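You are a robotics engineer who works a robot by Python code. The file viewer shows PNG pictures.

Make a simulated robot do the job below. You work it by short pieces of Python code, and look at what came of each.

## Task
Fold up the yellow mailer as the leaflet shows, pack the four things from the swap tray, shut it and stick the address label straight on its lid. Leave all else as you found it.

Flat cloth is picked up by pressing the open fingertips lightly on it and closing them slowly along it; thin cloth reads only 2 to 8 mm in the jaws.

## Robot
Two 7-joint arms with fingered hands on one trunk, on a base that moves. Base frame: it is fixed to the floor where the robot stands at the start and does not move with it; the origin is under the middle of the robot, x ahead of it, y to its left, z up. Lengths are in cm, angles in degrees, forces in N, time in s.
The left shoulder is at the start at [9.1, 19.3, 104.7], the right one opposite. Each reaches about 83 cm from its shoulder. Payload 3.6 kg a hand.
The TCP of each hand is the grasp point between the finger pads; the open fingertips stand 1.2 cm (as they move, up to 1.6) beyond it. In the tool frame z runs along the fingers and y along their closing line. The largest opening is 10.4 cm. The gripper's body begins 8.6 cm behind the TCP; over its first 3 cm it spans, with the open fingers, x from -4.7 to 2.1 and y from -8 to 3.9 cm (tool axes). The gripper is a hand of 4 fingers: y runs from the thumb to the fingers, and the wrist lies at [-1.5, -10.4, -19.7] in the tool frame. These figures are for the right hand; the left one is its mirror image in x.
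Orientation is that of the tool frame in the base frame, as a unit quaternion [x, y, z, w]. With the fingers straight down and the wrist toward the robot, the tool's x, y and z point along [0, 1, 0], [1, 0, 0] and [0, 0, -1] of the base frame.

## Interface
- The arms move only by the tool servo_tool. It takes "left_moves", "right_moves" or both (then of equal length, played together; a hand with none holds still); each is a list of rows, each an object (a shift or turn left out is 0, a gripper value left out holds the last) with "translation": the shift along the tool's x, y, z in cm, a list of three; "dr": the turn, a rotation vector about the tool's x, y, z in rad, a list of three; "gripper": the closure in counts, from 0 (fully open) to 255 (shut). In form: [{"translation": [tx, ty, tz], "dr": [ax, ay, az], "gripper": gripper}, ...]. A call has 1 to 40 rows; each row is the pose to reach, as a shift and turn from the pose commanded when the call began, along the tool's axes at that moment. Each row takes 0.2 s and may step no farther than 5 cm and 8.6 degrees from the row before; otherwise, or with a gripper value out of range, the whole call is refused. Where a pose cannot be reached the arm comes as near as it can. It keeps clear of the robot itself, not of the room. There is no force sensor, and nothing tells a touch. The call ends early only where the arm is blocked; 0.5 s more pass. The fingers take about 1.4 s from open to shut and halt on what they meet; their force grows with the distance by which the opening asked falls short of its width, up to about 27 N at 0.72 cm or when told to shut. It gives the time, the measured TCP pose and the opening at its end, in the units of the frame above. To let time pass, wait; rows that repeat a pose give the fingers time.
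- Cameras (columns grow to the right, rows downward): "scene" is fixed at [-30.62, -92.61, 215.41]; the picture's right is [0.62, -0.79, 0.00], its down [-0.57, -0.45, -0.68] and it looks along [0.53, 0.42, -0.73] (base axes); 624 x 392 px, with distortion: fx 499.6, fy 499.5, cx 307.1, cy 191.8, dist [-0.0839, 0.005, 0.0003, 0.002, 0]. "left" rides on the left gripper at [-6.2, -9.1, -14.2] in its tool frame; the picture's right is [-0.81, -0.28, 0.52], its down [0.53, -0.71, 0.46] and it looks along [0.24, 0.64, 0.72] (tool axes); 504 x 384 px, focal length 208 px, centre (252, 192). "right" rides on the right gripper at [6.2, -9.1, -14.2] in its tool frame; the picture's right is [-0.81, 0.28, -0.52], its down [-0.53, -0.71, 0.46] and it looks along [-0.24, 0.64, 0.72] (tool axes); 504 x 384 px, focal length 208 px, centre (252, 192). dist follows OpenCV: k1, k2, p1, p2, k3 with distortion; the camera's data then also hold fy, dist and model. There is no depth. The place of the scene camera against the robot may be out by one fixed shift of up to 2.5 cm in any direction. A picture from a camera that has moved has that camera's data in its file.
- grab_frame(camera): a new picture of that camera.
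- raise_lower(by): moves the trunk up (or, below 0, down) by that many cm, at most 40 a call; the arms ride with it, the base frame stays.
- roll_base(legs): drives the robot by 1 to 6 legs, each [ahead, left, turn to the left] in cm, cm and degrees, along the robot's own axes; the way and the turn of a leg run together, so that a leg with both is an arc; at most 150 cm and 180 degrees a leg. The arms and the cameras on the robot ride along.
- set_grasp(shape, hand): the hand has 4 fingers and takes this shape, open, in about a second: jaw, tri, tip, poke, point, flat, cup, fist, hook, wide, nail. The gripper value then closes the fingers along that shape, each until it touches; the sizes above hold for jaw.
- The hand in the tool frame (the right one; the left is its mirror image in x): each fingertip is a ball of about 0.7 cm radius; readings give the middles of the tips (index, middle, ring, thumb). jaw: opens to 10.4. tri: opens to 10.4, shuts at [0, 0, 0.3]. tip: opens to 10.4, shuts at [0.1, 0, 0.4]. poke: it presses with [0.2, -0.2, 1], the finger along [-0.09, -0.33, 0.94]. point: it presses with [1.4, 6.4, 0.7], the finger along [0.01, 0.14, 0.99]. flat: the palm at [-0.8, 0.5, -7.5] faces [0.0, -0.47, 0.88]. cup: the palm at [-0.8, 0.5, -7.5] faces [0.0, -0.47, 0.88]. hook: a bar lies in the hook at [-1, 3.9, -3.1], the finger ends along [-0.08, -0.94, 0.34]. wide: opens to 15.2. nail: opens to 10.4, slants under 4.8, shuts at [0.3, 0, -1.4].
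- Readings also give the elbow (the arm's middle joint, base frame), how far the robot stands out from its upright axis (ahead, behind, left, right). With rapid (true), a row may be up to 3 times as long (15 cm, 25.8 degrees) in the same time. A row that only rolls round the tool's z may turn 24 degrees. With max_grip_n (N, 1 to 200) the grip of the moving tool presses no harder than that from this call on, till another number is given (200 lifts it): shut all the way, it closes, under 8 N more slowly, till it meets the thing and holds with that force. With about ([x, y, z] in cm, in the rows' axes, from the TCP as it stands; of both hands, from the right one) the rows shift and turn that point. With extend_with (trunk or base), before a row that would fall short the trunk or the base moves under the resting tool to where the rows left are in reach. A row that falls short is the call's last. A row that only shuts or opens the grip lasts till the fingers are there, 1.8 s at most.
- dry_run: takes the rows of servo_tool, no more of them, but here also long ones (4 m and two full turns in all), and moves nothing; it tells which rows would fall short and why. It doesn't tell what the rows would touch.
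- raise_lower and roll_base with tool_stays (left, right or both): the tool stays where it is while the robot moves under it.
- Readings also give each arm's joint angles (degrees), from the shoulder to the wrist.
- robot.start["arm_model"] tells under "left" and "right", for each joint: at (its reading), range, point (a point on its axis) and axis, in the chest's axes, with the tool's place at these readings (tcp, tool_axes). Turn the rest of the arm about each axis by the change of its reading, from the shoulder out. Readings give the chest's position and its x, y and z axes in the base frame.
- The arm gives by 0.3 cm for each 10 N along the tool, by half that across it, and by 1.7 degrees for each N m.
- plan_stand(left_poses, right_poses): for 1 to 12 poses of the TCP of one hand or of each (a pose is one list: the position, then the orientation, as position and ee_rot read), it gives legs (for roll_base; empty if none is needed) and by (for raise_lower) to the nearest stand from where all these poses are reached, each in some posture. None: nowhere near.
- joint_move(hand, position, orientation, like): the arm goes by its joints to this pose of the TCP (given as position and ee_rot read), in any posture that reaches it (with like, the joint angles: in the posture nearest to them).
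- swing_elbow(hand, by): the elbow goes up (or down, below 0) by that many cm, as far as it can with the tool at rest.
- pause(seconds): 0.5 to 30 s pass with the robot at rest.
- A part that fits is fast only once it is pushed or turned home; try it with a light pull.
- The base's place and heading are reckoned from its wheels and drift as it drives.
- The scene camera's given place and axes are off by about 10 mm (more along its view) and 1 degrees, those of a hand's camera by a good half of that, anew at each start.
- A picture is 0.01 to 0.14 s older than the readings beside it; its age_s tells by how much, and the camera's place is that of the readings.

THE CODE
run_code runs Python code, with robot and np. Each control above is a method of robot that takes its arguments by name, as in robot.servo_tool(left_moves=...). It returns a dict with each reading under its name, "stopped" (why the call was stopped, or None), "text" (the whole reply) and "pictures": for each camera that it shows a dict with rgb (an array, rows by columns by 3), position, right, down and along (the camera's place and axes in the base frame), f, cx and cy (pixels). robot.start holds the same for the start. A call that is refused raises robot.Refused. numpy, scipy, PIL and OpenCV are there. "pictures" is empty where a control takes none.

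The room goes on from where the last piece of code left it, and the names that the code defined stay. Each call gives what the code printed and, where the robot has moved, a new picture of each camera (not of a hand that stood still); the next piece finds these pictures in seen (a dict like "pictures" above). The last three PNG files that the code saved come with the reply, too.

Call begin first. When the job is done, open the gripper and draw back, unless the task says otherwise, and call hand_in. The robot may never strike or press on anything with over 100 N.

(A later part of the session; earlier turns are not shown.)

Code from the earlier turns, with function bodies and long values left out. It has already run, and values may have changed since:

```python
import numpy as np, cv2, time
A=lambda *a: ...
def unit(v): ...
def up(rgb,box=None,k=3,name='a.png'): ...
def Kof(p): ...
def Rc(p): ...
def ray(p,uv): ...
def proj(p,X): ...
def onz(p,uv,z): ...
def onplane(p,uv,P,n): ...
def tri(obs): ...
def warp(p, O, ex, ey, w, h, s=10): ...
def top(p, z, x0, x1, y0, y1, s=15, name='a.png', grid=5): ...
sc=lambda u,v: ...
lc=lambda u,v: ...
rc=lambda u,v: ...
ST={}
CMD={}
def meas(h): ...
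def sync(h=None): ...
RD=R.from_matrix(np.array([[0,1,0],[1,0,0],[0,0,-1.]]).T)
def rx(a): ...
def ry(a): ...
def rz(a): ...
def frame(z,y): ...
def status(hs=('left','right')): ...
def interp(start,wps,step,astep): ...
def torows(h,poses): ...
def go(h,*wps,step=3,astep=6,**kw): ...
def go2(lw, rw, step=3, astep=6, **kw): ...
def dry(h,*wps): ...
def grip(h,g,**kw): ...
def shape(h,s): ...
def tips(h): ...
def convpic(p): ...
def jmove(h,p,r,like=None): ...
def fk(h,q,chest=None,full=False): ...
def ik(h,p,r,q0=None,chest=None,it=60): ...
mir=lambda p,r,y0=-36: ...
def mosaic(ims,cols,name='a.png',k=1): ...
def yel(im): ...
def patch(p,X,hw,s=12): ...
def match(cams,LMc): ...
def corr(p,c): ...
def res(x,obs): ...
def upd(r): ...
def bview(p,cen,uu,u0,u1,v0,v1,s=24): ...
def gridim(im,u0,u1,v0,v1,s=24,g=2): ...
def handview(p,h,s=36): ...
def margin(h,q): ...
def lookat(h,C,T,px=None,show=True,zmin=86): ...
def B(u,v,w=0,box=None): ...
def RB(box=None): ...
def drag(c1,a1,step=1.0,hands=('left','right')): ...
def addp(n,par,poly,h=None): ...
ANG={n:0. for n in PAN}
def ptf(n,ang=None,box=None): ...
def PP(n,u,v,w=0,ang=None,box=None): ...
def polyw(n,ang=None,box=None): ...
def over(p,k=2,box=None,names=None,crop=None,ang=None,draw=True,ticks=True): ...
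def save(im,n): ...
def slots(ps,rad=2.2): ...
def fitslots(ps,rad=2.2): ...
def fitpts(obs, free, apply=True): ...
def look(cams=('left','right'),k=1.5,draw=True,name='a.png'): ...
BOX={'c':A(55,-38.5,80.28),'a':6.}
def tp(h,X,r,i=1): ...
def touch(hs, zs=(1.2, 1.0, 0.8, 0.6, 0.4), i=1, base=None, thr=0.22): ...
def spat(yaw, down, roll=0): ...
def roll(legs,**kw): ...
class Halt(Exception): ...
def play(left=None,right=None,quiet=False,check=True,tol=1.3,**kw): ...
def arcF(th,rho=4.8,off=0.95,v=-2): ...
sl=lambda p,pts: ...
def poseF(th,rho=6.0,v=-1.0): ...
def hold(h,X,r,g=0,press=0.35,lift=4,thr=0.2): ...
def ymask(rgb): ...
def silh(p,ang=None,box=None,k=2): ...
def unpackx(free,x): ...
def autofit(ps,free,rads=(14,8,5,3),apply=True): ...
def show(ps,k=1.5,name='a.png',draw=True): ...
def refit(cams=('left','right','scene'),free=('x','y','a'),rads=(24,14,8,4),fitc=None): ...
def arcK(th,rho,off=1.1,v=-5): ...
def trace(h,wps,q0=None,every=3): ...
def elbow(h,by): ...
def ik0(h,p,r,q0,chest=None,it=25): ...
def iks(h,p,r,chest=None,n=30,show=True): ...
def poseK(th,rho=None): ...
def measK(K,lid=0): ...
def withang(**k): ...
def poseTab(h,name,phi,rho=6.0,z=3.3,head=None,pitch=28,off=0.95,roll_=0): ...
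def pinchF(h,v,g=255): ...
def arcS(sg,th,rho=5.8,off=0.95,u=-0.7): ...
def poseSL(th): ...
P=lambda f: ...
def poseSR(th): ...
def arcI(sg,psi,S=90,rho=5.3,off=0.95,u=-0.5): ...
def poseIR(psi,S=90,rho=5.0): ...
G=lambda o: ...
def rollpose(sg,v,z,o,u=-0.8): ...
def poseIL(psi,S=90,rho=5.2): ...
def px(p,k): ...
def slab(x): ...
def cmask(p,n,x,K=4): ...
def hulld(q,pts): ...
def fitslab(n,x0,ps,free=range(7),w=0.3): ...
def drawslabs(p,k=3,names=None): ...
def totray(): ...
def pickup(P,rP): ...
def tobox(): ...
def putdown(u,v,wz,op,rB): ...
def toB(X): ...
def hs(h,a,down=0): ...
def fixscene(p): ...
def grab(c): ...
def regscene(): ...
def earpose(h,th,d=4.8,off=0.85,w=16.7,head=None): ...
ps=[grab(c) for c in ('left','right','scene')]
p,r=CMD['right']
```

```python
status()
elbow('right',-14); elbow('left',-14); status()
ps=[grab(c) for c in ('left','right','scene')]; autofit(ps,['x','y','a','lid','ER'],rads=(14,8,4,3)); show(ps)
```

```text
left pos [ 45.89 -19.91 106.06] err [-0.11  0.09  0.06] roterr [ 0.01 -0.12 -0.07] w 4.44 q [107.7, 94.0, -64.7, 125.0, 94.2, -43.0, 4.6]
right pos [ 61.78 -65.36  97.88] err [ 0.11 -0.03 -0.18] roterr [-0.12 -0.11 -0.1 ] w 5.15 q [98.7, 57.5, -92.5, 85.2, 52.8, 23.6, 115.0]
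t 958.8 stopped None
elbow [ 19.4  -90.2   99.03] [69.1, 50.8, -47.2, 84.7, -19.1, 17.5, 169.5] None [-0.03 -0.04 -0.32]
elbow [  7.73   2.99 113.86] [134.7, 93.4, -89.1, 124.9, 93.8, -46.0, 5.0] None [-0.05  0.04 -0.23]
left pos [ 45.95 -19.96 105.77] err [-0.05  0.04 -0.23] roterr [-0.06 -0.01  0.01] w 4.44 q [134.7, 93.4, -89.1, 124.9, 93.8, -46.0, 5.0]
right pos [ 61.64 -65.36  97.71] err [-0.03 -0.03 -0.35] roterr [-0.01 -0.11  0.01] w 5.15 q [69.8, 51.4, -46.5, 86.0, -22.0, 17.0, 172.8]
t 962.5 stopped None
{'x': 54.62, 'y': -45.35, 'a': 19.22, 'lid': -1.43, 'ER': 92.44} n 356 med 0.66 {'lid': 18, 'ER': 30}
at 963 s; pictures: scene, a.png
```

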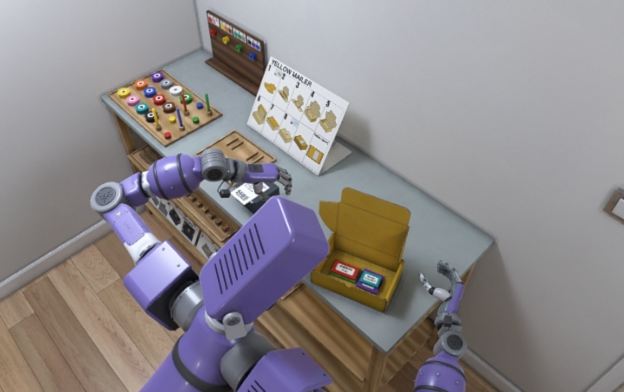

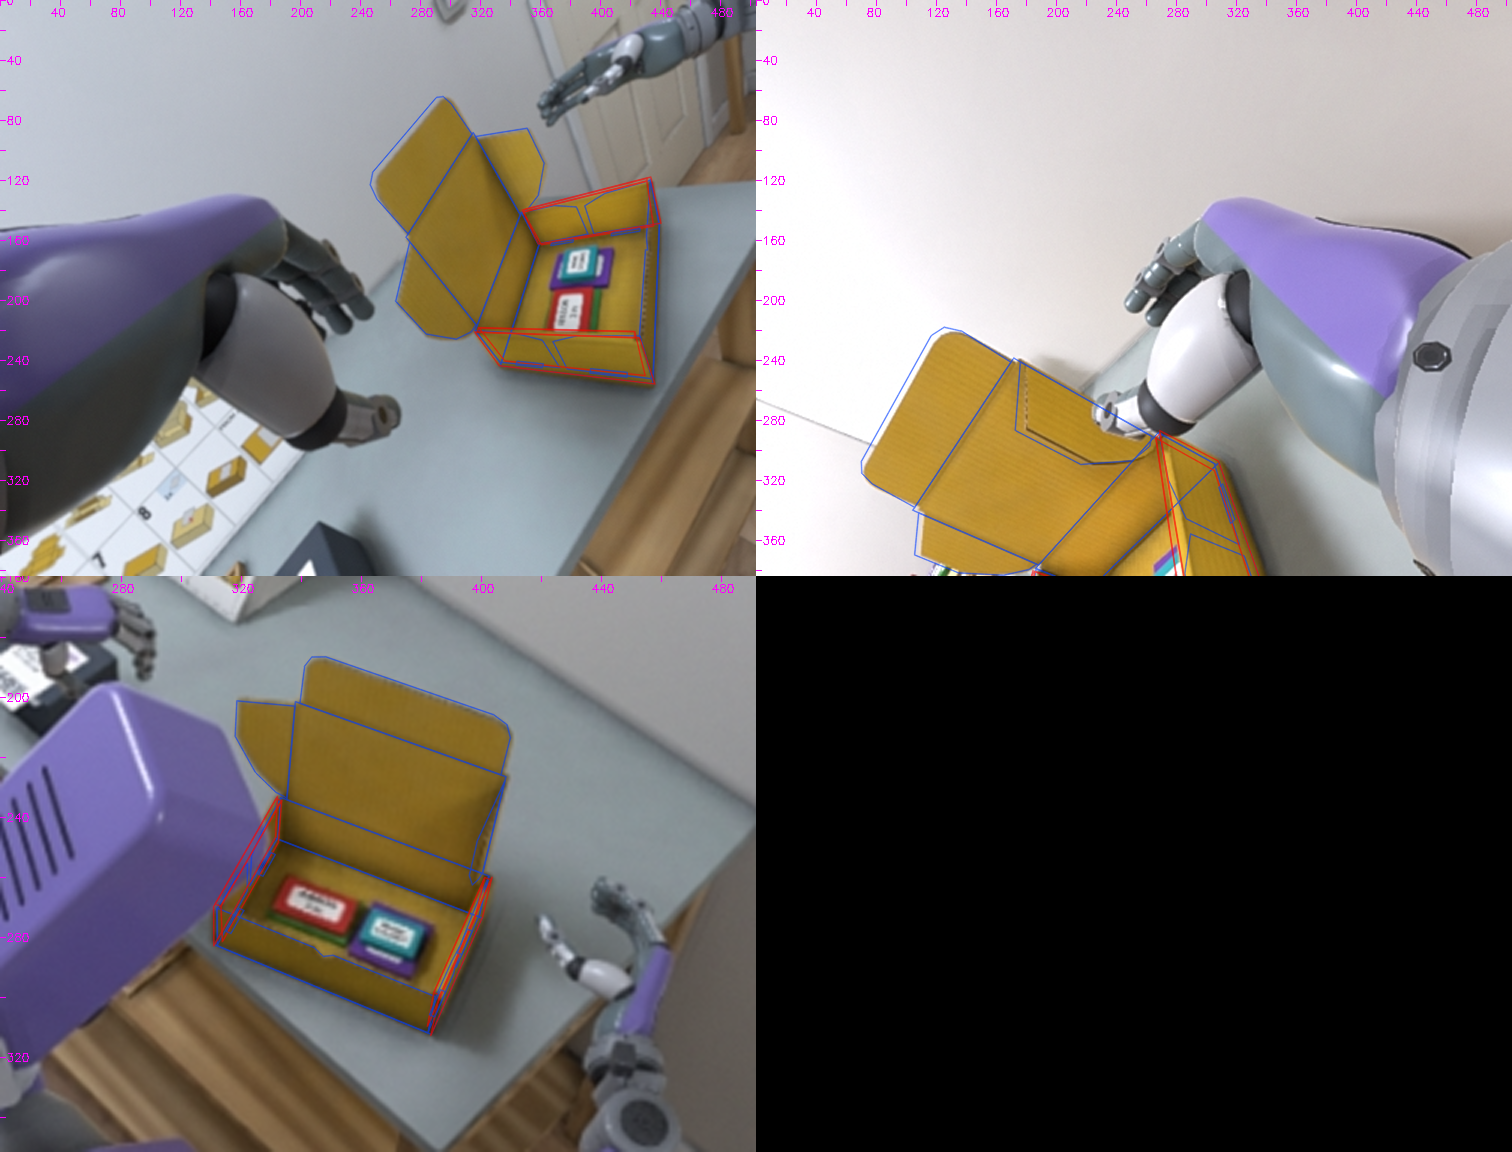

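```python
print([k for k in ST.keys()])
def qof(h): return A(ST[[k for k in ST if k.startswith(h) and 'joint' in k][0]])
def jtrace(h,q1,n=8):
    q0=qof(h)
    for t in np.linspace(0,1,n+1):
        p,r,pts,axs=fk(h,q0+(A(q1)-q0)*t,None,True); print('  ',round(t,2),'tcp',p.round(0),'box',toB(p).round(0),'wrist',pts[5].round(0),'elb',pts[3].round(0))
tR=((50,-76,108),rz(25)*ry(-20)*RD); sR=iks('right',*tR)
tL=((48,-20,106),rz(-30)*ry(-35)*RD); sL=iks('left',*tL)
jtrace('right',sR[len(sR)//2][1]); jtrace('left',sL[len(sL)//2][1])
```

```text
['stopped', 'time', 'left_position', 'left_ee_rot', 'left_gripper_width', 'left_shape', 'left_fingertips', 'left_joint angles', 'left_elbow', 'right_position', 'right_ee_rot', 'right_gripper_width', 'right_shape', 'right_fingertips', 'right_joint angles', 'right_elbow', 'trunk travel left (down, up)', 'robot x, y, heading', 'stands out', 'chest position', 'chest axes', 'arm_model', "left joints allow a turn about the tool's z of", 'taken', "right joints allow a turn about the tool's z of", 'right hand out of reach, approached as far as the arm can', 'left hand out of reach, approached as far as the arm can']
  elbow [ 27. -79.  96.] [  77.   20.   19.  117.   48. -115.  -13.] margin 0
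  elbow [ 23. -87.  97.] [ 72.  38.   9. 117.  62. -99.  -1.] margin 16
  elbow [ 16. -95. 104.] [ 71.  62.  -8. 117.  76. -75.   8.] margin 27
  elbow [ 13. -97. 109.] [ 80.  73. -24. 117.  82. -62.  11.] margin 27
  elbow [ 12. -97. 112.] [ 93.  79. -41. 117.  85. -56.  12.] margin 27
  elbow [ 12. -98. 113.] [103.  80. -52. 117.  86. -53.  12.] margin 27
  elbow [ 11. -98. 114.] [119.  82. -70. 117.  88. -50.  12.] margin 27
  elbow [ 11. -98. 115.] [131.  82. -84. 117.  89. -48.  12.] margin 27
  elbow [ 22. -16.  90.] [  60.   21.   33.  126.   63. -100.  -18.] margin 15
  elbow [ 19. -12.  90.] [ 54.  30.  30. 126.  68. -90. -13.] margin 18
  elbow [ 27. -23.  91.] [  70.    8.   41.  126.   52. -115.  -28.] margin 0
  elbow [16. -8. 92.] [ 48.  39.  27. 126.  73. -80.  -9.] margin 18
  elbow [12. -4. 95.] [ 40.  50.  25. 126.  77. -67.  -6.] margin 18
  elbow [10. -1. 99.] [ 33.  59.  24. 126.  81. -56.  -4.] margin 18
  elbow [  8.   1. 103.] [ 23.  68.  27. 126.  84. -46.  -2.] margin 18
  elbow [  6.   2. 109.] [ -2.  78.  44. 126.  89. -33.  -1.] margin 18
  elbow [  6.   3. 110.] [-12.  80.  53. 126.  90. -30.  -1.] margin 18
  elbow [  5.   3. 112.] [-30.  82.  68. 126.  92. -27.  -1.] margin 18
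   0.0 tcp [ 62. -65.  98.] box [  0. -21.  17.] wrist [ 47. -82.  96.] elb [ 19. -90.  99.]
   0.12 tcp [ 64. -68. 103.] box [  1. -25.  22.] wrist [ 47. -83. 100.] elb [ 19. -92. 100.]
   0.25 tcp [ 65. -71. 106.] box [  1. -28.  26.] wrist [ 46. -84. 104.] elb [ 19. -93. 102.]
   0.38 tcp [ 65. -74. 108.] box [  0. -30.  28.] wrist [ 45. -84. 108.] elb [ 18. -94. 104.]
   0.5 tcp [ 64. -76. 110.] box [ -1. -32.  29.] wrist [ 44. -84. 111.] elb [ 17. -95. 106.]
   0.62 tcp [ 62. -77. 110.] box [ -3. -32.  29.] wrist [ 42. -85. 115.] elb [ 16. -96. 108.]
   0.75 tcp [ 59. -77. 109.] box [ -6. -31.  29.] wrist [ 40. -85. 118.] elb [ 15. -96. 109.]
   0.88 tcp [ 55. -77. 109.] box [-10. -30.  28.] wrist [ 38. -85. 121.] elb [ 14. -97. 111.]
   1.0 tcp [ 50. -76. 108.] box [-14. -27.  28.] wrist [ 36. -84. 123.] elb [ 12. -97. 112.]
   0.0 tcp [ 46. -20. 106.] box [ 0. 27. 26.] wrist [ 32. -10. 121.] elb [  7.   3. 114.]
   0.12 tcp [ 47. -22. 107.] box [ 0. 25. 26.] wrist [ 33. -12. 122.] elb [ 10.   3. 114.]
   0.25 tcp [ 47. -25. 107.] box [-0. 22. 27.] wrist [ 34. -14. 122.] elb [ 12.   2. 114.]
   0.38 tcp [ 48. -27. 108.] box [-0. 20. 27.] wrist [ 35. -16. 122.] elb [ 14.   2. 113.]
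   0.5 tcp [ 48. -28. 108.] box [-1. 18. 28.] wrist [ 35. -16. 122.] elb [ 15.   1. 110.]
   0.62 tcp [ 48. -29. 108.] box [-0. 18. 28.] wrist [ 35. -16. 121.] elb [ 15.   1. 108.]
   0.75 tcp [ 49. -27. 108.] box [ 0. 19. 28.] wrist [ 35. -14. 120.] elb [ 14.   0. 104.]
   0.88 tcp [ 49. -24. 107.] box [ 1. 22. 27.] wrist [ 33. -12. 118.] elb [ 13.  -0. 101.]
   1.0 tcp [ 48. -20. 106.] box [ 2. 26. 26.] wrist [ 32.  -9. 116.] elb [10. -1. 99.]
at 963 s; pictures: none, as the robot has not moved
```

```python
jmove('right',*tR,like=list(sR[2][1]))
go('left',((44,-16,108),None),quiet=True)
tL=((46,-16,107),rz(-30)*ry(-35)*RD); sL=iks('left',*tL,show=False); k=min(sL,key=lambda o:abs(o[1][1]-45)); print(k)
jmove('left',*tL,like=list(k[1])); status()
cr=toB(PP('lid',29.85,3,0)); print(cr)
go('right',(B(-3,-14,35),RB()*rz(5)*ry(-10)*RD,G(4.5)),(B(cr[0],3,33),RB()*RD),step=3)
ps=[grab(c) for c in ('left','right','scene')]; autofit(ps,['x','y','a','lid','ER','tuck'],rads=(8,4,3)); show(ps)
```

```text
right pos [ 50.04 -76.03 108.05] err [ 0.04 -0.03  0.05] roterr [0.03 0.14 0.06] w 5.15 q [77.8, 71.9, -20.8, 116.5, 80.9, -64.3, 10.5]
t 966.0 stopped None
(array([14.85, -7.35, 92.35]), array([ 46.67,  39.98,  35.43, 123.  ,  78.79, -84.77, -13.76]))
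left pos [ 45.95 -15.93 107.13] err [-0.05  0.07  0.13] roterr [-0.16  0.03  0.12] w 4.44 q [98.9, 106.2, -61.8, 122.9, 125.1, -22.2, -27.8]
t 971.4 stopped None
left pos [ 45.95 -15.93 107.13] err [-0.05  0.07  0.13] roterr [-0.16  0.03  0.12] w 4.44 q [98.9, 106.2, -61.8, 122.9, 125.1, -22.2, -27.8]
right pos [ 50.07 -76.   108.01] err [ 0.07 -0.    0.01] roterr [ 0.02  0.07 -0.21] w 5.15 q [85.8, 73.7, -26.5, 116.0, 83.2, -64.2, 11.4]
t 971.4 stopped None
[ 8.81  3.   22.17]
right pos [ 61.91 -39.84 113.18] err [-0.04 -0.22 -0.1 ] roterr [-0.04  0.16 -0.09] w 4.53 q [131.4, -3.4, -59.1, 52.5, 58.7, -88.6, 29.9]
t 974.7 stopped None
{'x': 54.79, 'y': -45.5, 'a': 19.1, 'lid': -0.48, 'ER': 91.49, 'tuck': 0.48} n 353 med 0.52 {'lid': 11, 'ER': 36, 'tuck': 46}
at 975 s; pictures: scene, right, left, a.png
```

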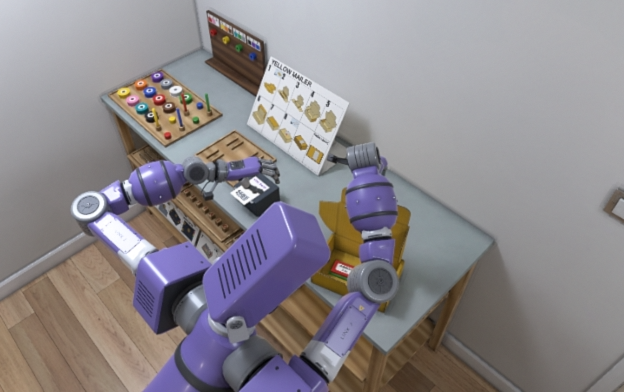

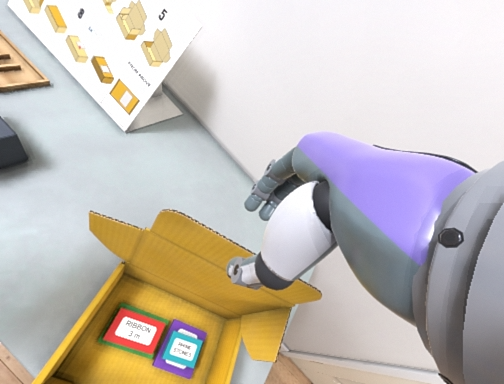

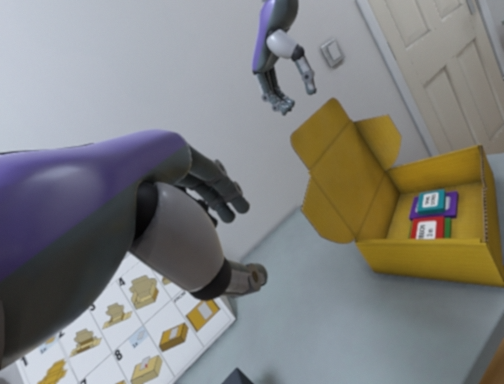

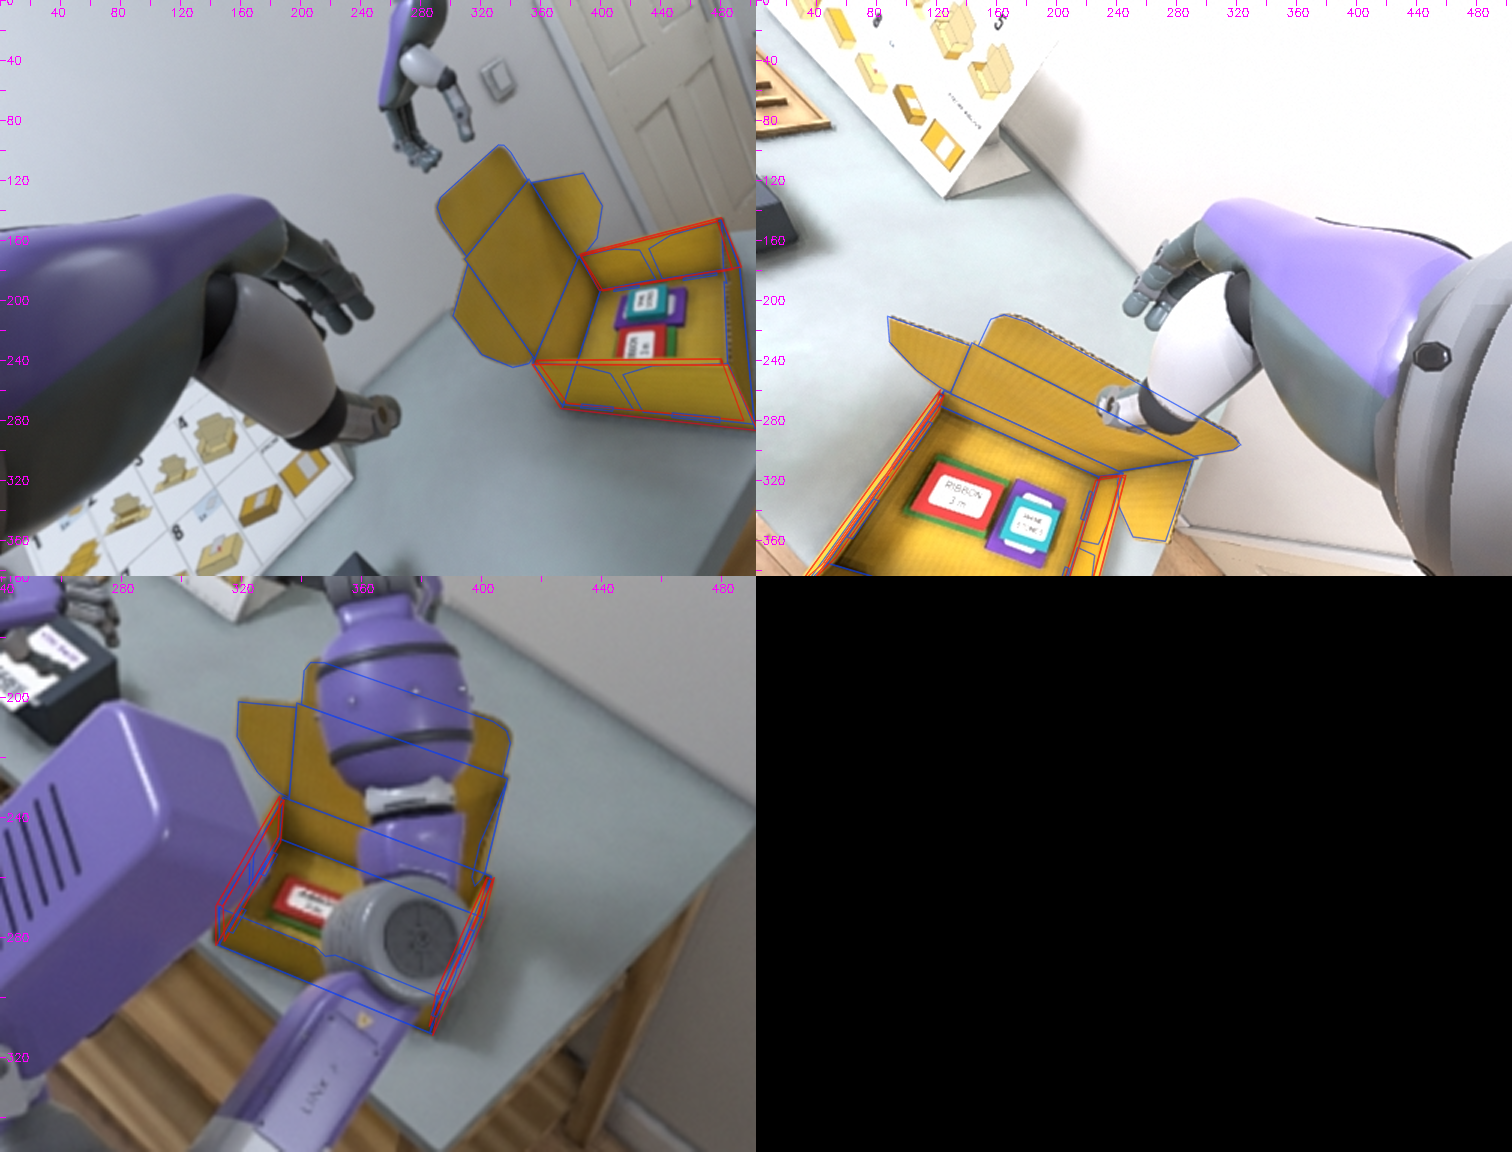

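```python
cr=toB(PP('lid',29.85,6,0)); rA=RB()*RD
go('right',(B(cr[0]+0.2,6,31),rA),(B(cr[0]+0.2,6,22.0),rA),step=1.5)
grip('right',255); upd(robot.pause(seconds=0.5))
drag((54.8,-46.3),4,step=0.6,hands=('right',))
ps=[grab(c) for c in ('left','right','scene')]; autofit(ps,['x','y','a','lid'],rads=(24,14,8,4,3)); show(ps)
print([toB(t).round(2).tolist() for t in tips('right')])
```

```text
right pos [ 61.13 -36.86 102.27] err [ 0.03  0.11 -0.01] roterr [ 0.04 -0.16  0.03] w 4.53 q [126.6, 1.0, -78.6, 64.4, 64.5, -75.3, 43.9]
t 976.9 stopped None
right pos [ 61.18 -37.04 102.44] err [ 0.08 -0.08  0.16] roterr [ 0.1  -0.06  0.03] w 0.01 q [126.6, 1.1, -78.5, 64.6, 64.5, -75.4, 44.1]
t 979.9 stopped None
right pos [ 63.09 -39.66 102.28] err [-0.03  0.05  0.  ] roterr [ 0.18 -0.15  0.28] w 0.01 q [129.9, 0.2, -82.4, 60.5, 63.2, -79.1, 55.6]
t 982.5 stopped None
{'x': 54.07, 'y': -45.16, 'a': -2.99, 'lid': -0.44} n 271 med 0.36 {'lid': 15}
[[9.15, 6.6, 21.68], [9.13, 4.71, 21.88], [9.28, 3.3, 21.95], [7.98, 5.84, 21.82]]
at 982 s; pictures: scene, right, a.png
```

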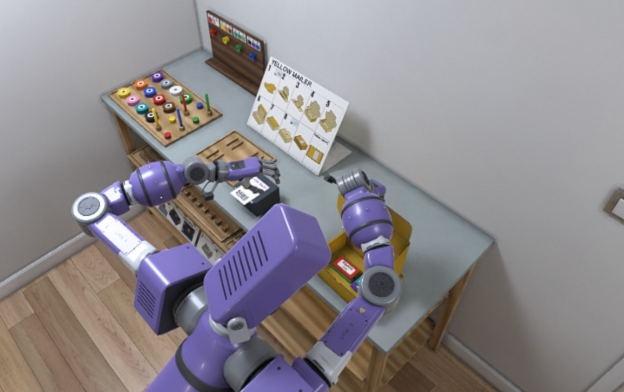

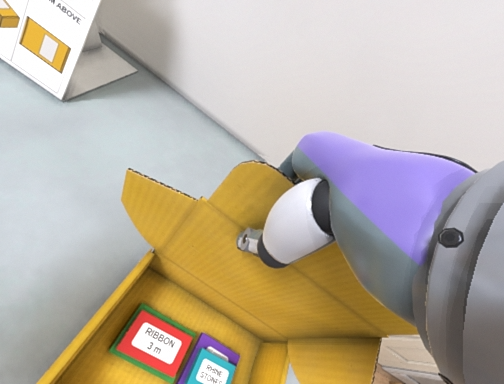

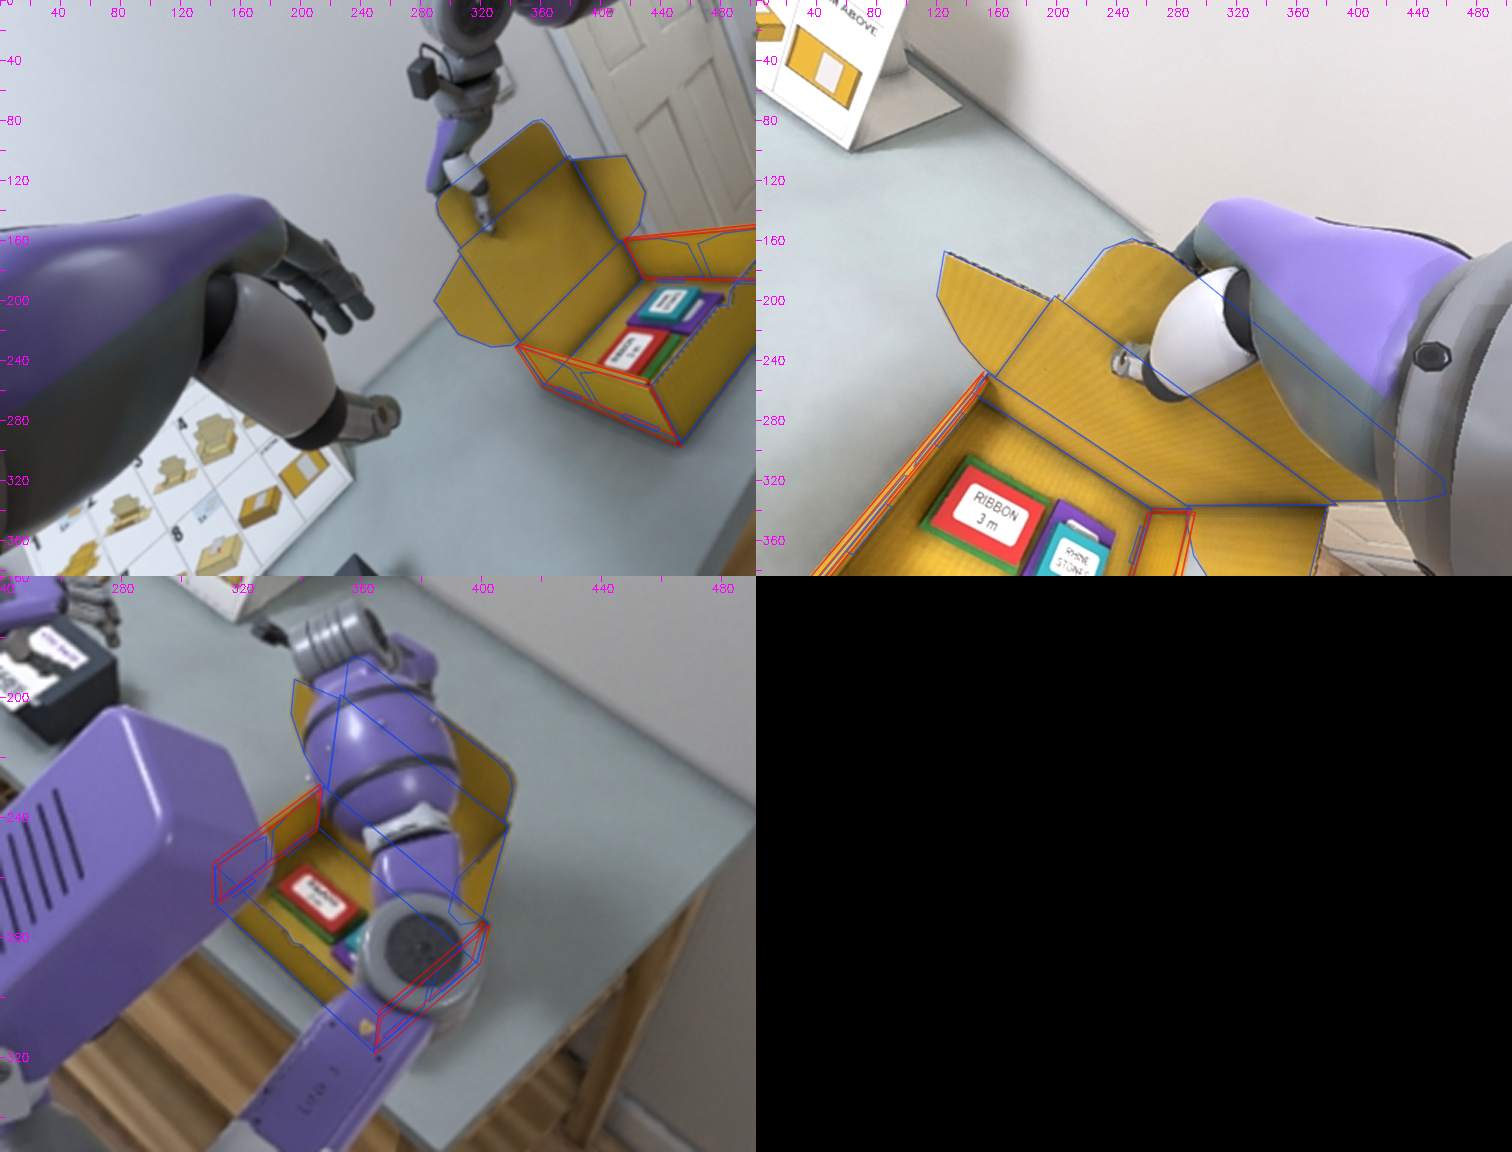

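```python
go('right',(CMD['right'][0]-A(0,0,0.5),None),step=0.25)
def earpose(h,th,d=4.8,off=0.85,w=16.7,head=None,down=15):
    s=-1 if h=='right' else 1
    c=toB(PP('lid',7.65+16.7,s*11,0)); t=np.radians(th)
    X=A(c[0]-d*np.sin(t)+off*np.cos(t), s*(11+d*np.cos(t)+off*np.sin(t)), w)
    if head is None: head=64-9*np.clip(th/118,0,1)
    return tp(h,B(*X),hs(h,head,down))
tL=(B(2,25,24),hs('left',50,25)); print(tL[0]); sL=iks('left',*tL)
print('start'); s1=iks('left',*earpose('left',0),n=14); print('end'); s2=iks('left',*earpose('left',114),n=14)
jtrace('left',sL[len(sL)//3][1])
```

```text
right pos [ 63.03 -39.63 102.25] err [-0.09  0.07  0.47] roterr [ 0.27 -0.22  0.45] w 0.01 q [129.8, 0.5, -82.4, 61.0, 62.9, -78.9, 55.9]
t 983.2 stopped None
[ 57.38 -20.29 104.28]
  elbow [ 24. -19.  87.] [ 62.  15.  25. 118.  38. -88.  56.] margin 26
  elbow [ 27. -25.  88.] [ 68.   4.  32. 118.  31. -96.  45.] margin 19
  elbow [ 19. -11.  89.] [  55.   34.   14.  118. -133.   74. -108.] margin 26
  elbow [ 19. -11.  89.] [ 55.  34.  14. 118.  47. -74.  72.] margin 26
  elbow [ 29. -30.  90.] [  75.   -4.   40.  118.   23. -101.   34.] margin 14
  elbow [18. -8. 91.] [ 53.  40.  11. 118.  49. -68.  77.] margin 26
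  elbow [16. -4. 94.] [ 51.  51.   5. 118.  51. -60.  85.] margin 26
  elbow [ 33. -36.  97.] [  90.  -18.   57.  118.    6. -106.   13.] margin 5
  elbow [ 14.  -1. 100.] [ 51.  65.  -4. 118.  52. -48.  96.] margin 26
  elbow [ 34. -39. 102.] [ 100.  -23.   68.  118.   -3. -107.    1.] margin 0
  elbow [ 13.   0. 102.] [ 52.  69.  -8. 118.  52. -44. 100.] margin 26
  elbow [ 13.   1. 105.] [ 58.  76. -19. 118.  50. -38. 108.] margin 26
  elbow [ 13.   2. 110.] [ 87.  84. -54. 118.  46. -31. 119.] margin 26
  elbow [ 13.   2. 111.] [ 101.   84.  -68.  118. -135.   30.  -59.] margin 26
start
  elbow [ 22. -25.  85.] [  57.    5.   19.  106. -132.   71. -137.] margin 28
  elbow [ 24. -31.  86.] [ 62.  -6.  29. 106.  41. -80.  33.] margin 17
  elbow [19. -7. 92.] [ 57.  45. -17. 106.  58. -35.  76.] margin 38
  elbow [ 19.  -2. 101.] [  74.   62.  -48.  106. -134.   17.  -74.] margin 30
  elbow [ 19.  -2. 101.] [ 75.  62. -48. 106.  45. -17. 107.] margin 38
  elbow [ 20.  -1. 104.] [ 85.  66. -62. 106.  32. -13. 125.] margin 38
  elbow [ 22.  -1. 112.] [ 127.   66. -115.  106.  -35.  -14. -154.] margin 18
end
  elbow [ 16. -31.  82.] [  45.   -6.   10.  127. -153.   69. -124.] margin 11
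  elbow [ 15. -22.  82.] [ 44.  12.  -0. 127.  27. -60.  75.] margin 17
  elbow [ 17. -36.  83.] [ 47. -15.  16. 127.  26. -73.  46.] margin 8
  elbow [ 16. -15.  85.] [ 45.  27.  -9. 127.  24. -53.  92.] margin 17
  elbow [ 16. -11.  88.] [ 48.  37. -17. 127.  20. -49. 106.] margin 17
  elbow [18. -5. 94.] [ 58.  52. -34. 127.  11. -44. 129.] margin 17
  elbow [ 19.  -3. 100.] [ 74.  61. -55. 127.   3. -42. 148.] margin 17
  elbow [ 23.  -2. 112.] [ 130.   62. -120.  127.  -15.  -45. -172.] margin 0
   0.0 tcp [ 46. -16. 107.] box [-10.  29.  27.] wrist [ 30.  -5. 117.] elb [  1.   2. 115.]
   0.12 tcp [ 48. -23. 109.] box [-7. 21. 29.] wrist [ 33. -10. 120.] elb [  8.   3. 113.]
   0.25 tcp [ 49. -29. 112.] box [-6. 16. 32.] wrist [ 35. -14. 122.] elb [ 15.   2. 110.]
   0.38 tcp [ 51. -32. 116.] box [-4. 13. 36.] wrist [ 36. -17. 125.] elb [ 20.  -1. 106.]
   0.5 tcp [ 52. -32. 120.] box [-3. 13. 40.] wrist [ 36. -18. 126.] elb [ 25.  -5. 102.]
   0.62 tcp [ 54. -30. 122.] box [-1. 16. 42.] wrist [ 36. -17. 126.] elb [ 28. -10.  99.]
   0.75 tcp [ 56. -25. 121.] box [ 1. 20. 41.] wrist [ 36. -15. 123.] elb [ 30. -16.  95.]
   0.88 tcp [ 57. -21. 115.] box [ 2. 24. 34.] wrist [ 37. -13. 118.] elb [ 30. -23.  92.]
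   1.0 tcp [ 57. -20. 104.] box [ 2. 25. 24.] wrist [ 38. -12. 111.] elb [ 29. -30.  90.]
at 983 s; pictures: scene
```

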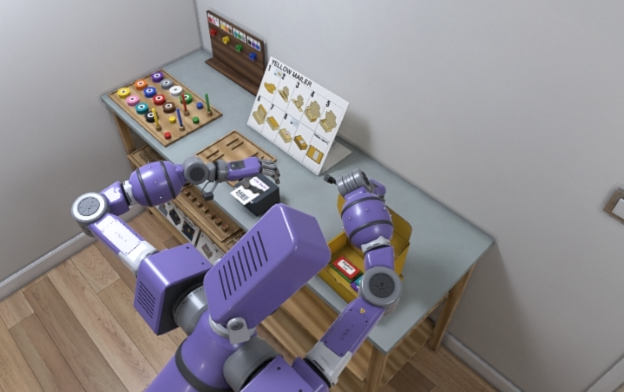

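```python
go('left',(B(2,25,24),hs('left',50,25),G(5.2)),(B(5.5,23,20),hs('left',60,18)),step=2.5,astep=5)
elbow('left',-18); status()
ps=[grab(c) for c in ('left','right','scene')]; autofit(ps,['x','y','a','lid'],rads=(14,8,4,3)); show(ps)
```

```text
left pos [ 60.86 -22.63 100.24] err [ 0.09 -0.16 -0.04] roterr [-0.02 -0.35 -0.04] w 5.02 q [81.6, 74.1, -55.4, 103.6, 65.3, -12.6, 93.1]
t 987.6 stopped None
elbow [ 18.67 -11.62  88.71] [53.2, 32.1, 10.2, 103.7, 61.2, -57.6, 56.1] None [ 0.13 -0.08  0.03]
left pos [ 60.9  -22.56 100.31] err [ 0.13 -0.08  0.03] roterr [ 0.09 -0.34  0.07] w 5.02 q [53.2, 32.1, 10.2, 103.7, 61.2, -57.6, 56.1]
right pos [ 63.2  -39.67 102.34] err [0.08 0.03 0.56] roterr [ 0.35 -0.29  0.28] w 0.01 q [129.3, 0.5, -82.6, 61.0, 62.8, -78.6, 56.1]
t 989.6 stopped None
{'x': 54.18, 'y': -45.13, 'a': -3.22, 'lid': 0.05} n 157 med 0.23 {'lid': 14}
at 990 s; pictures: scene, left, a.png
```

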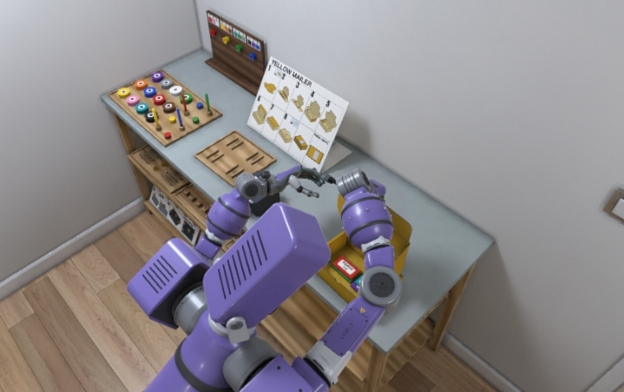

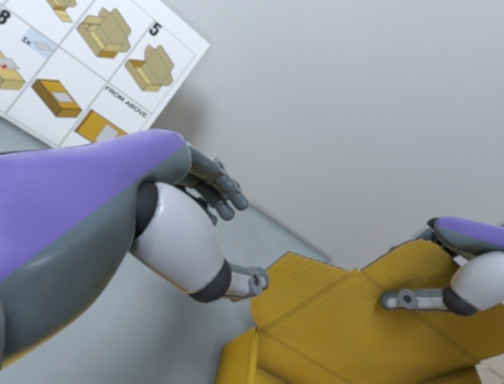

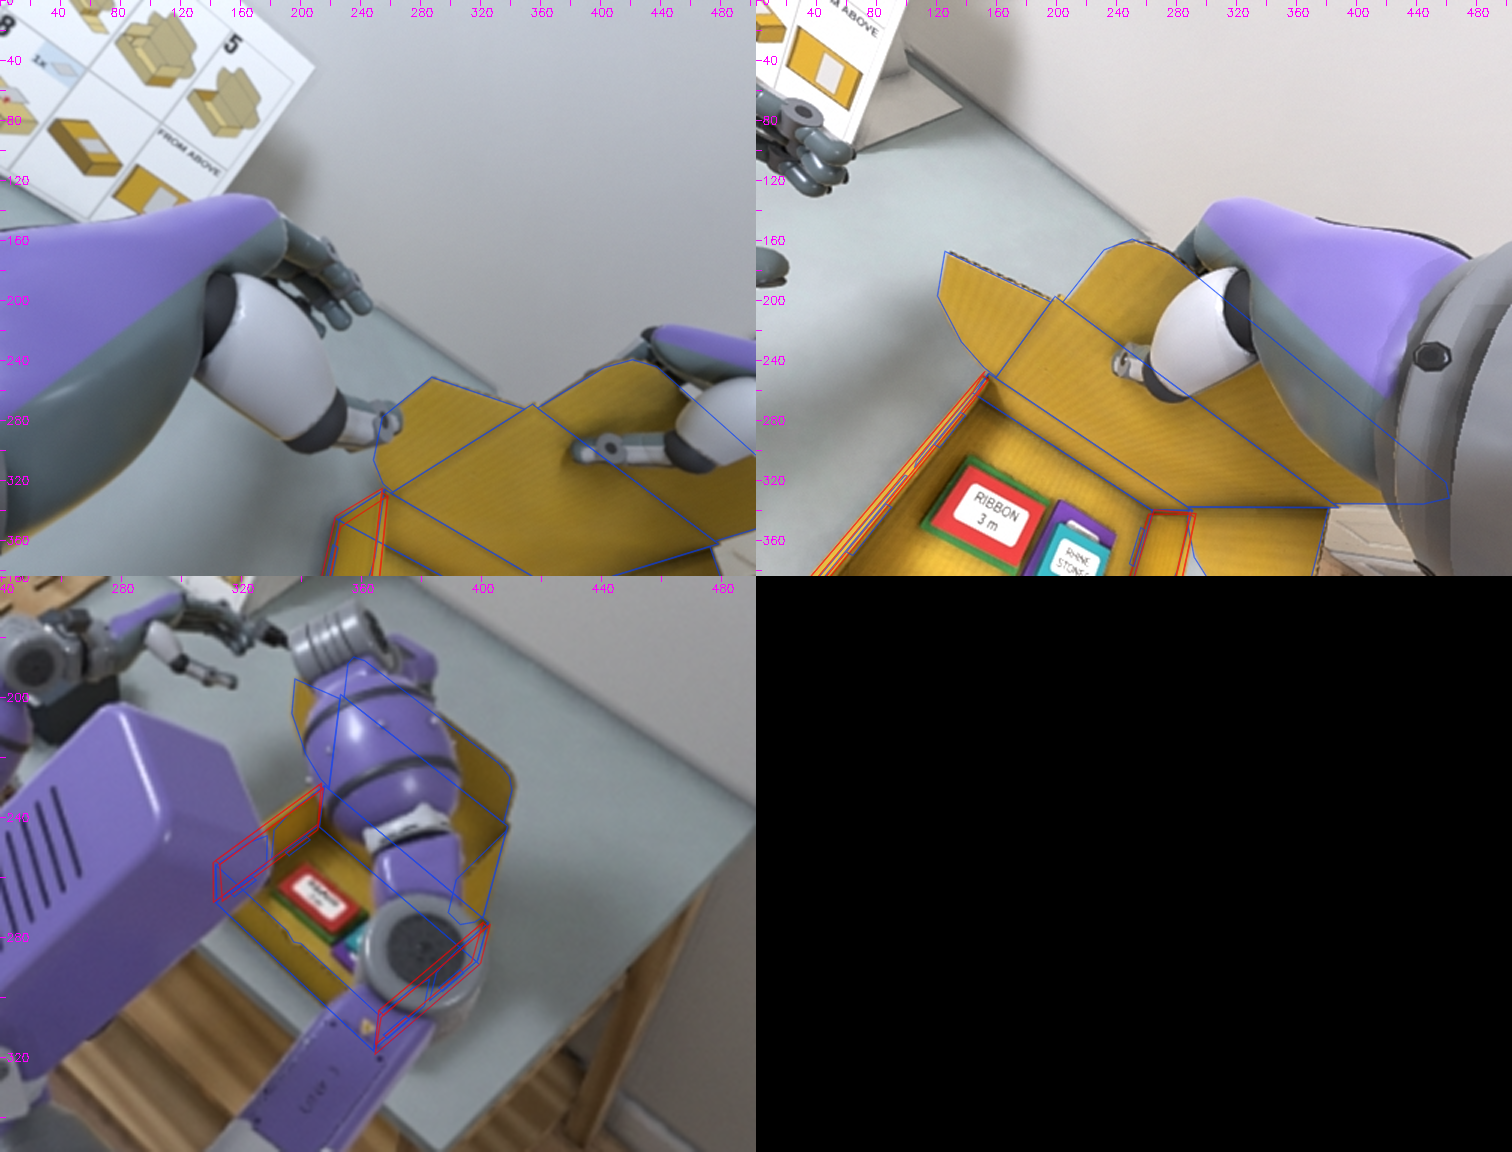

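```python
go('left',earpose('left',0,d=9,off=2.4),earpose('left',0,off=2.2),step=1.5,quiet=True)
play(left=[earpose('left',0,off=o) for o in (1.7,1.2)]+[earpose('left',t) for t in np.arange(0,56,5)])
ANG['EL']=55
ps=[grab(c) for c in ('left','right','scene')]; autofit(ps,['x','y','a','lid','EL'],rads=(10,6,4,3)); show(ps); status()
```

```text
left pos [ 56.67 -32.33  98.37] err [-0.09  0.13  0.2 ] roterr [ 0.14 -0.1   0.24] w 5.19 q [44.5, 21.1, 5.2, 119.8, 44.6, -55.9, 67.1]
t 994.8 stopped None
{'x': 54.16, 'y': -45.09, 'a': -3.75, 'lid': -0.19, 'EL': 57.0} n 169 med 0.37 {'lid': 16, 'EL': 27}
left pos [ 56.67 -32.33  98.37] err [-0.09  0.13  0.2 ] roterr [ 0.14 -0.1   0.24] w 5.19 q [44.5, 21.1, 5.2, 119.8, 44.6, -55.9, 67.1]
right pos [ 63.15 -39.65 102.32] err [0.03 0.06 0.54] roterr [ 0.27 -0.22  0.28] w 0.02 q [129.2, 0.5, -82.6, 61.1, 62.8, -78.7, 56.2]
t 994.8 stopped None
at 995 s; pictures: scene, left, a.png
```

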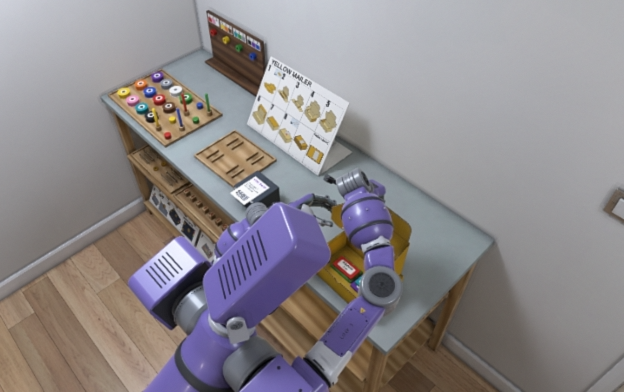

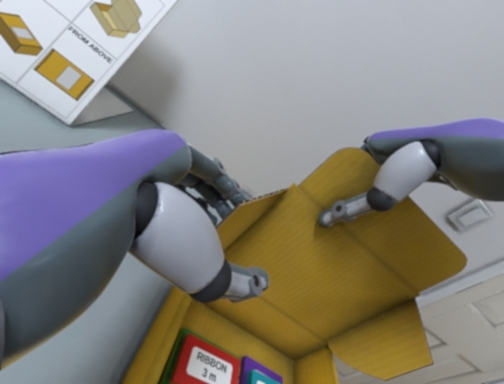

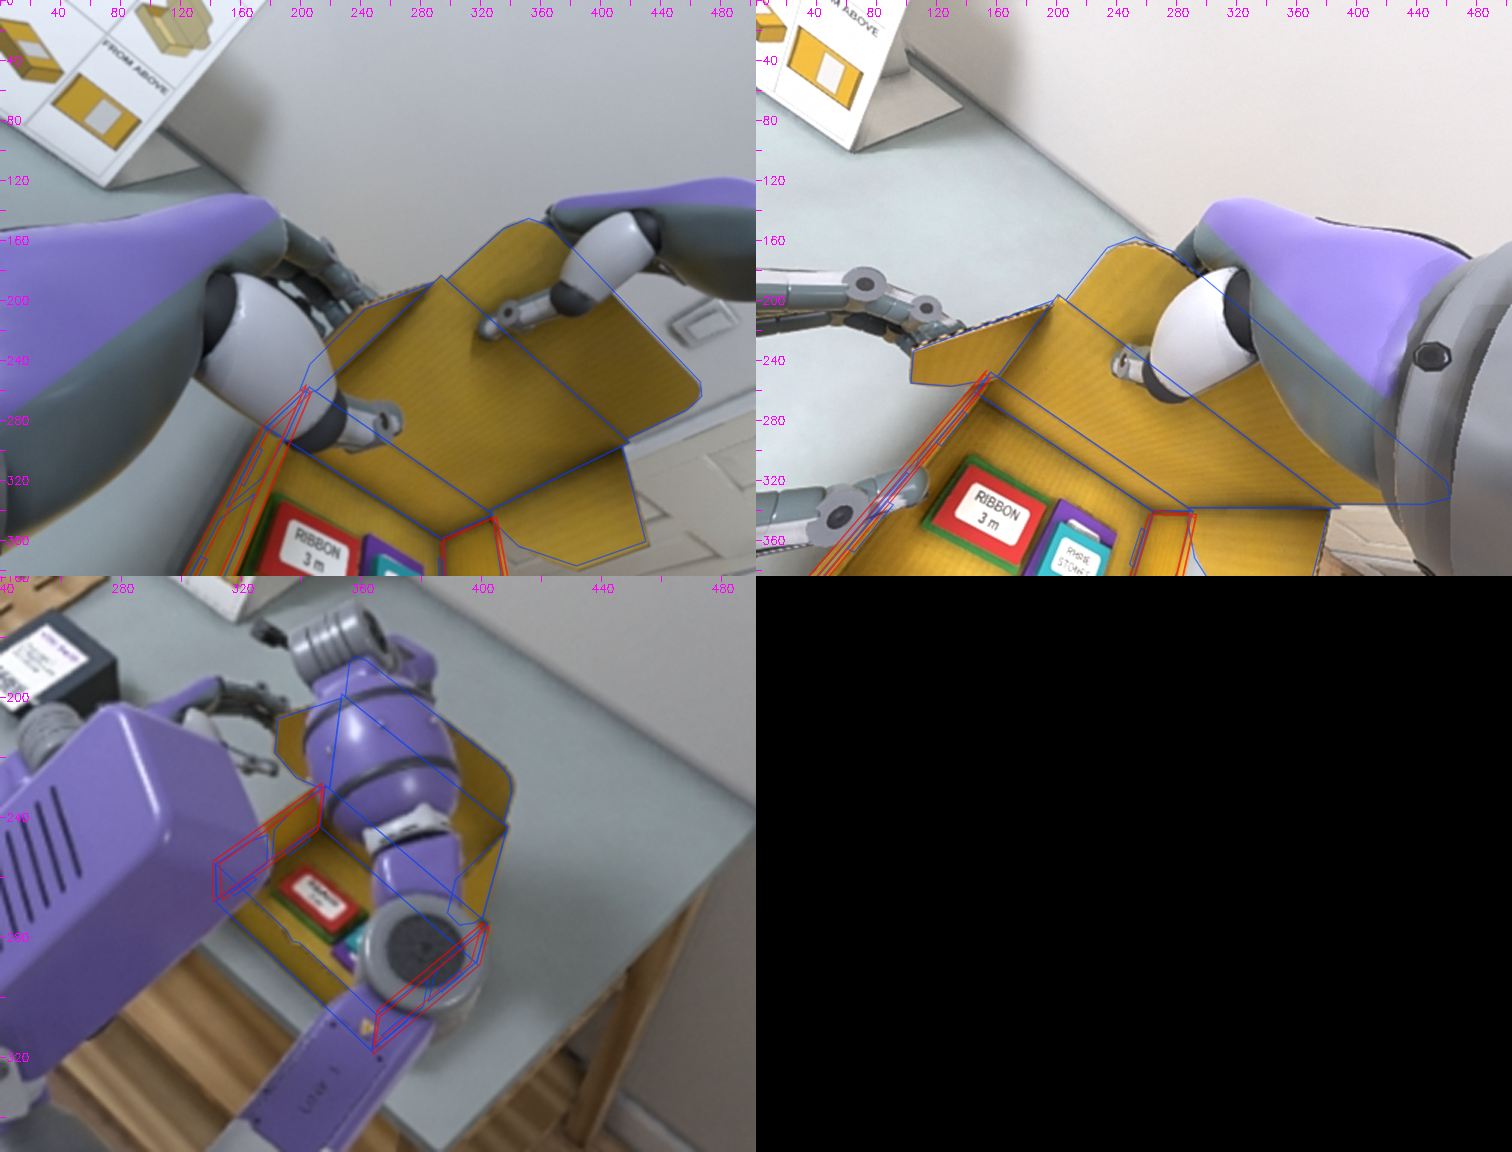

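```python
play(left=[earpose('left',t) for t in list(np.arange(60,110,5))+[110]])
upd(robot.pause(seconds=8)); ANG['EL']=113
ps=[grab(c) for c in ('left','right','scene')]; autofit(ps,['x','y','a','lid'],rads=(6,4,3)); show(ps,name='b.png')
play(left=[earpose('left',t) for t in np.arange(104,64,-6)])
ANG['EL']=90
ps=[grab(c) for c in ('left','right','scene')]; autofit(ps,['x','y','a','lid'],rads=(10,6,4,3)); show(ps)
```

```text
left pos [ 55.49 -36.65  98.18] err [ 0.08 -0.    0.05] roterr [-0.04 -0.19 -0.07] w 5.17 q [42.8, 13.1, 0.6, 126.3, 29.5, -58.9, 73.3]
t 997.5 stopped None
{'x': 54.06, 'y': -45.22, 'a': -3.73, 'lid': -0.47} n 186 med 0.4 {'lid': 32}
left pos [ 56.16 -33.36  98.11] err [ 0.03  0.02 -0.01] roterr [ 0.14 -0.04  0.24] w 5.21 q [43.8, 19.6, 4.2, 121.7, 41.5, -56.7, 68.6]
t 1007.1 stopped None
{'x': 54.12, 'y': -45.15, 'a': -4.52, 'lid': 0.28} n 182 med 0.35 {'lid': 31}
at 1007 s; pictures: scene, left, b.png, a.png
```

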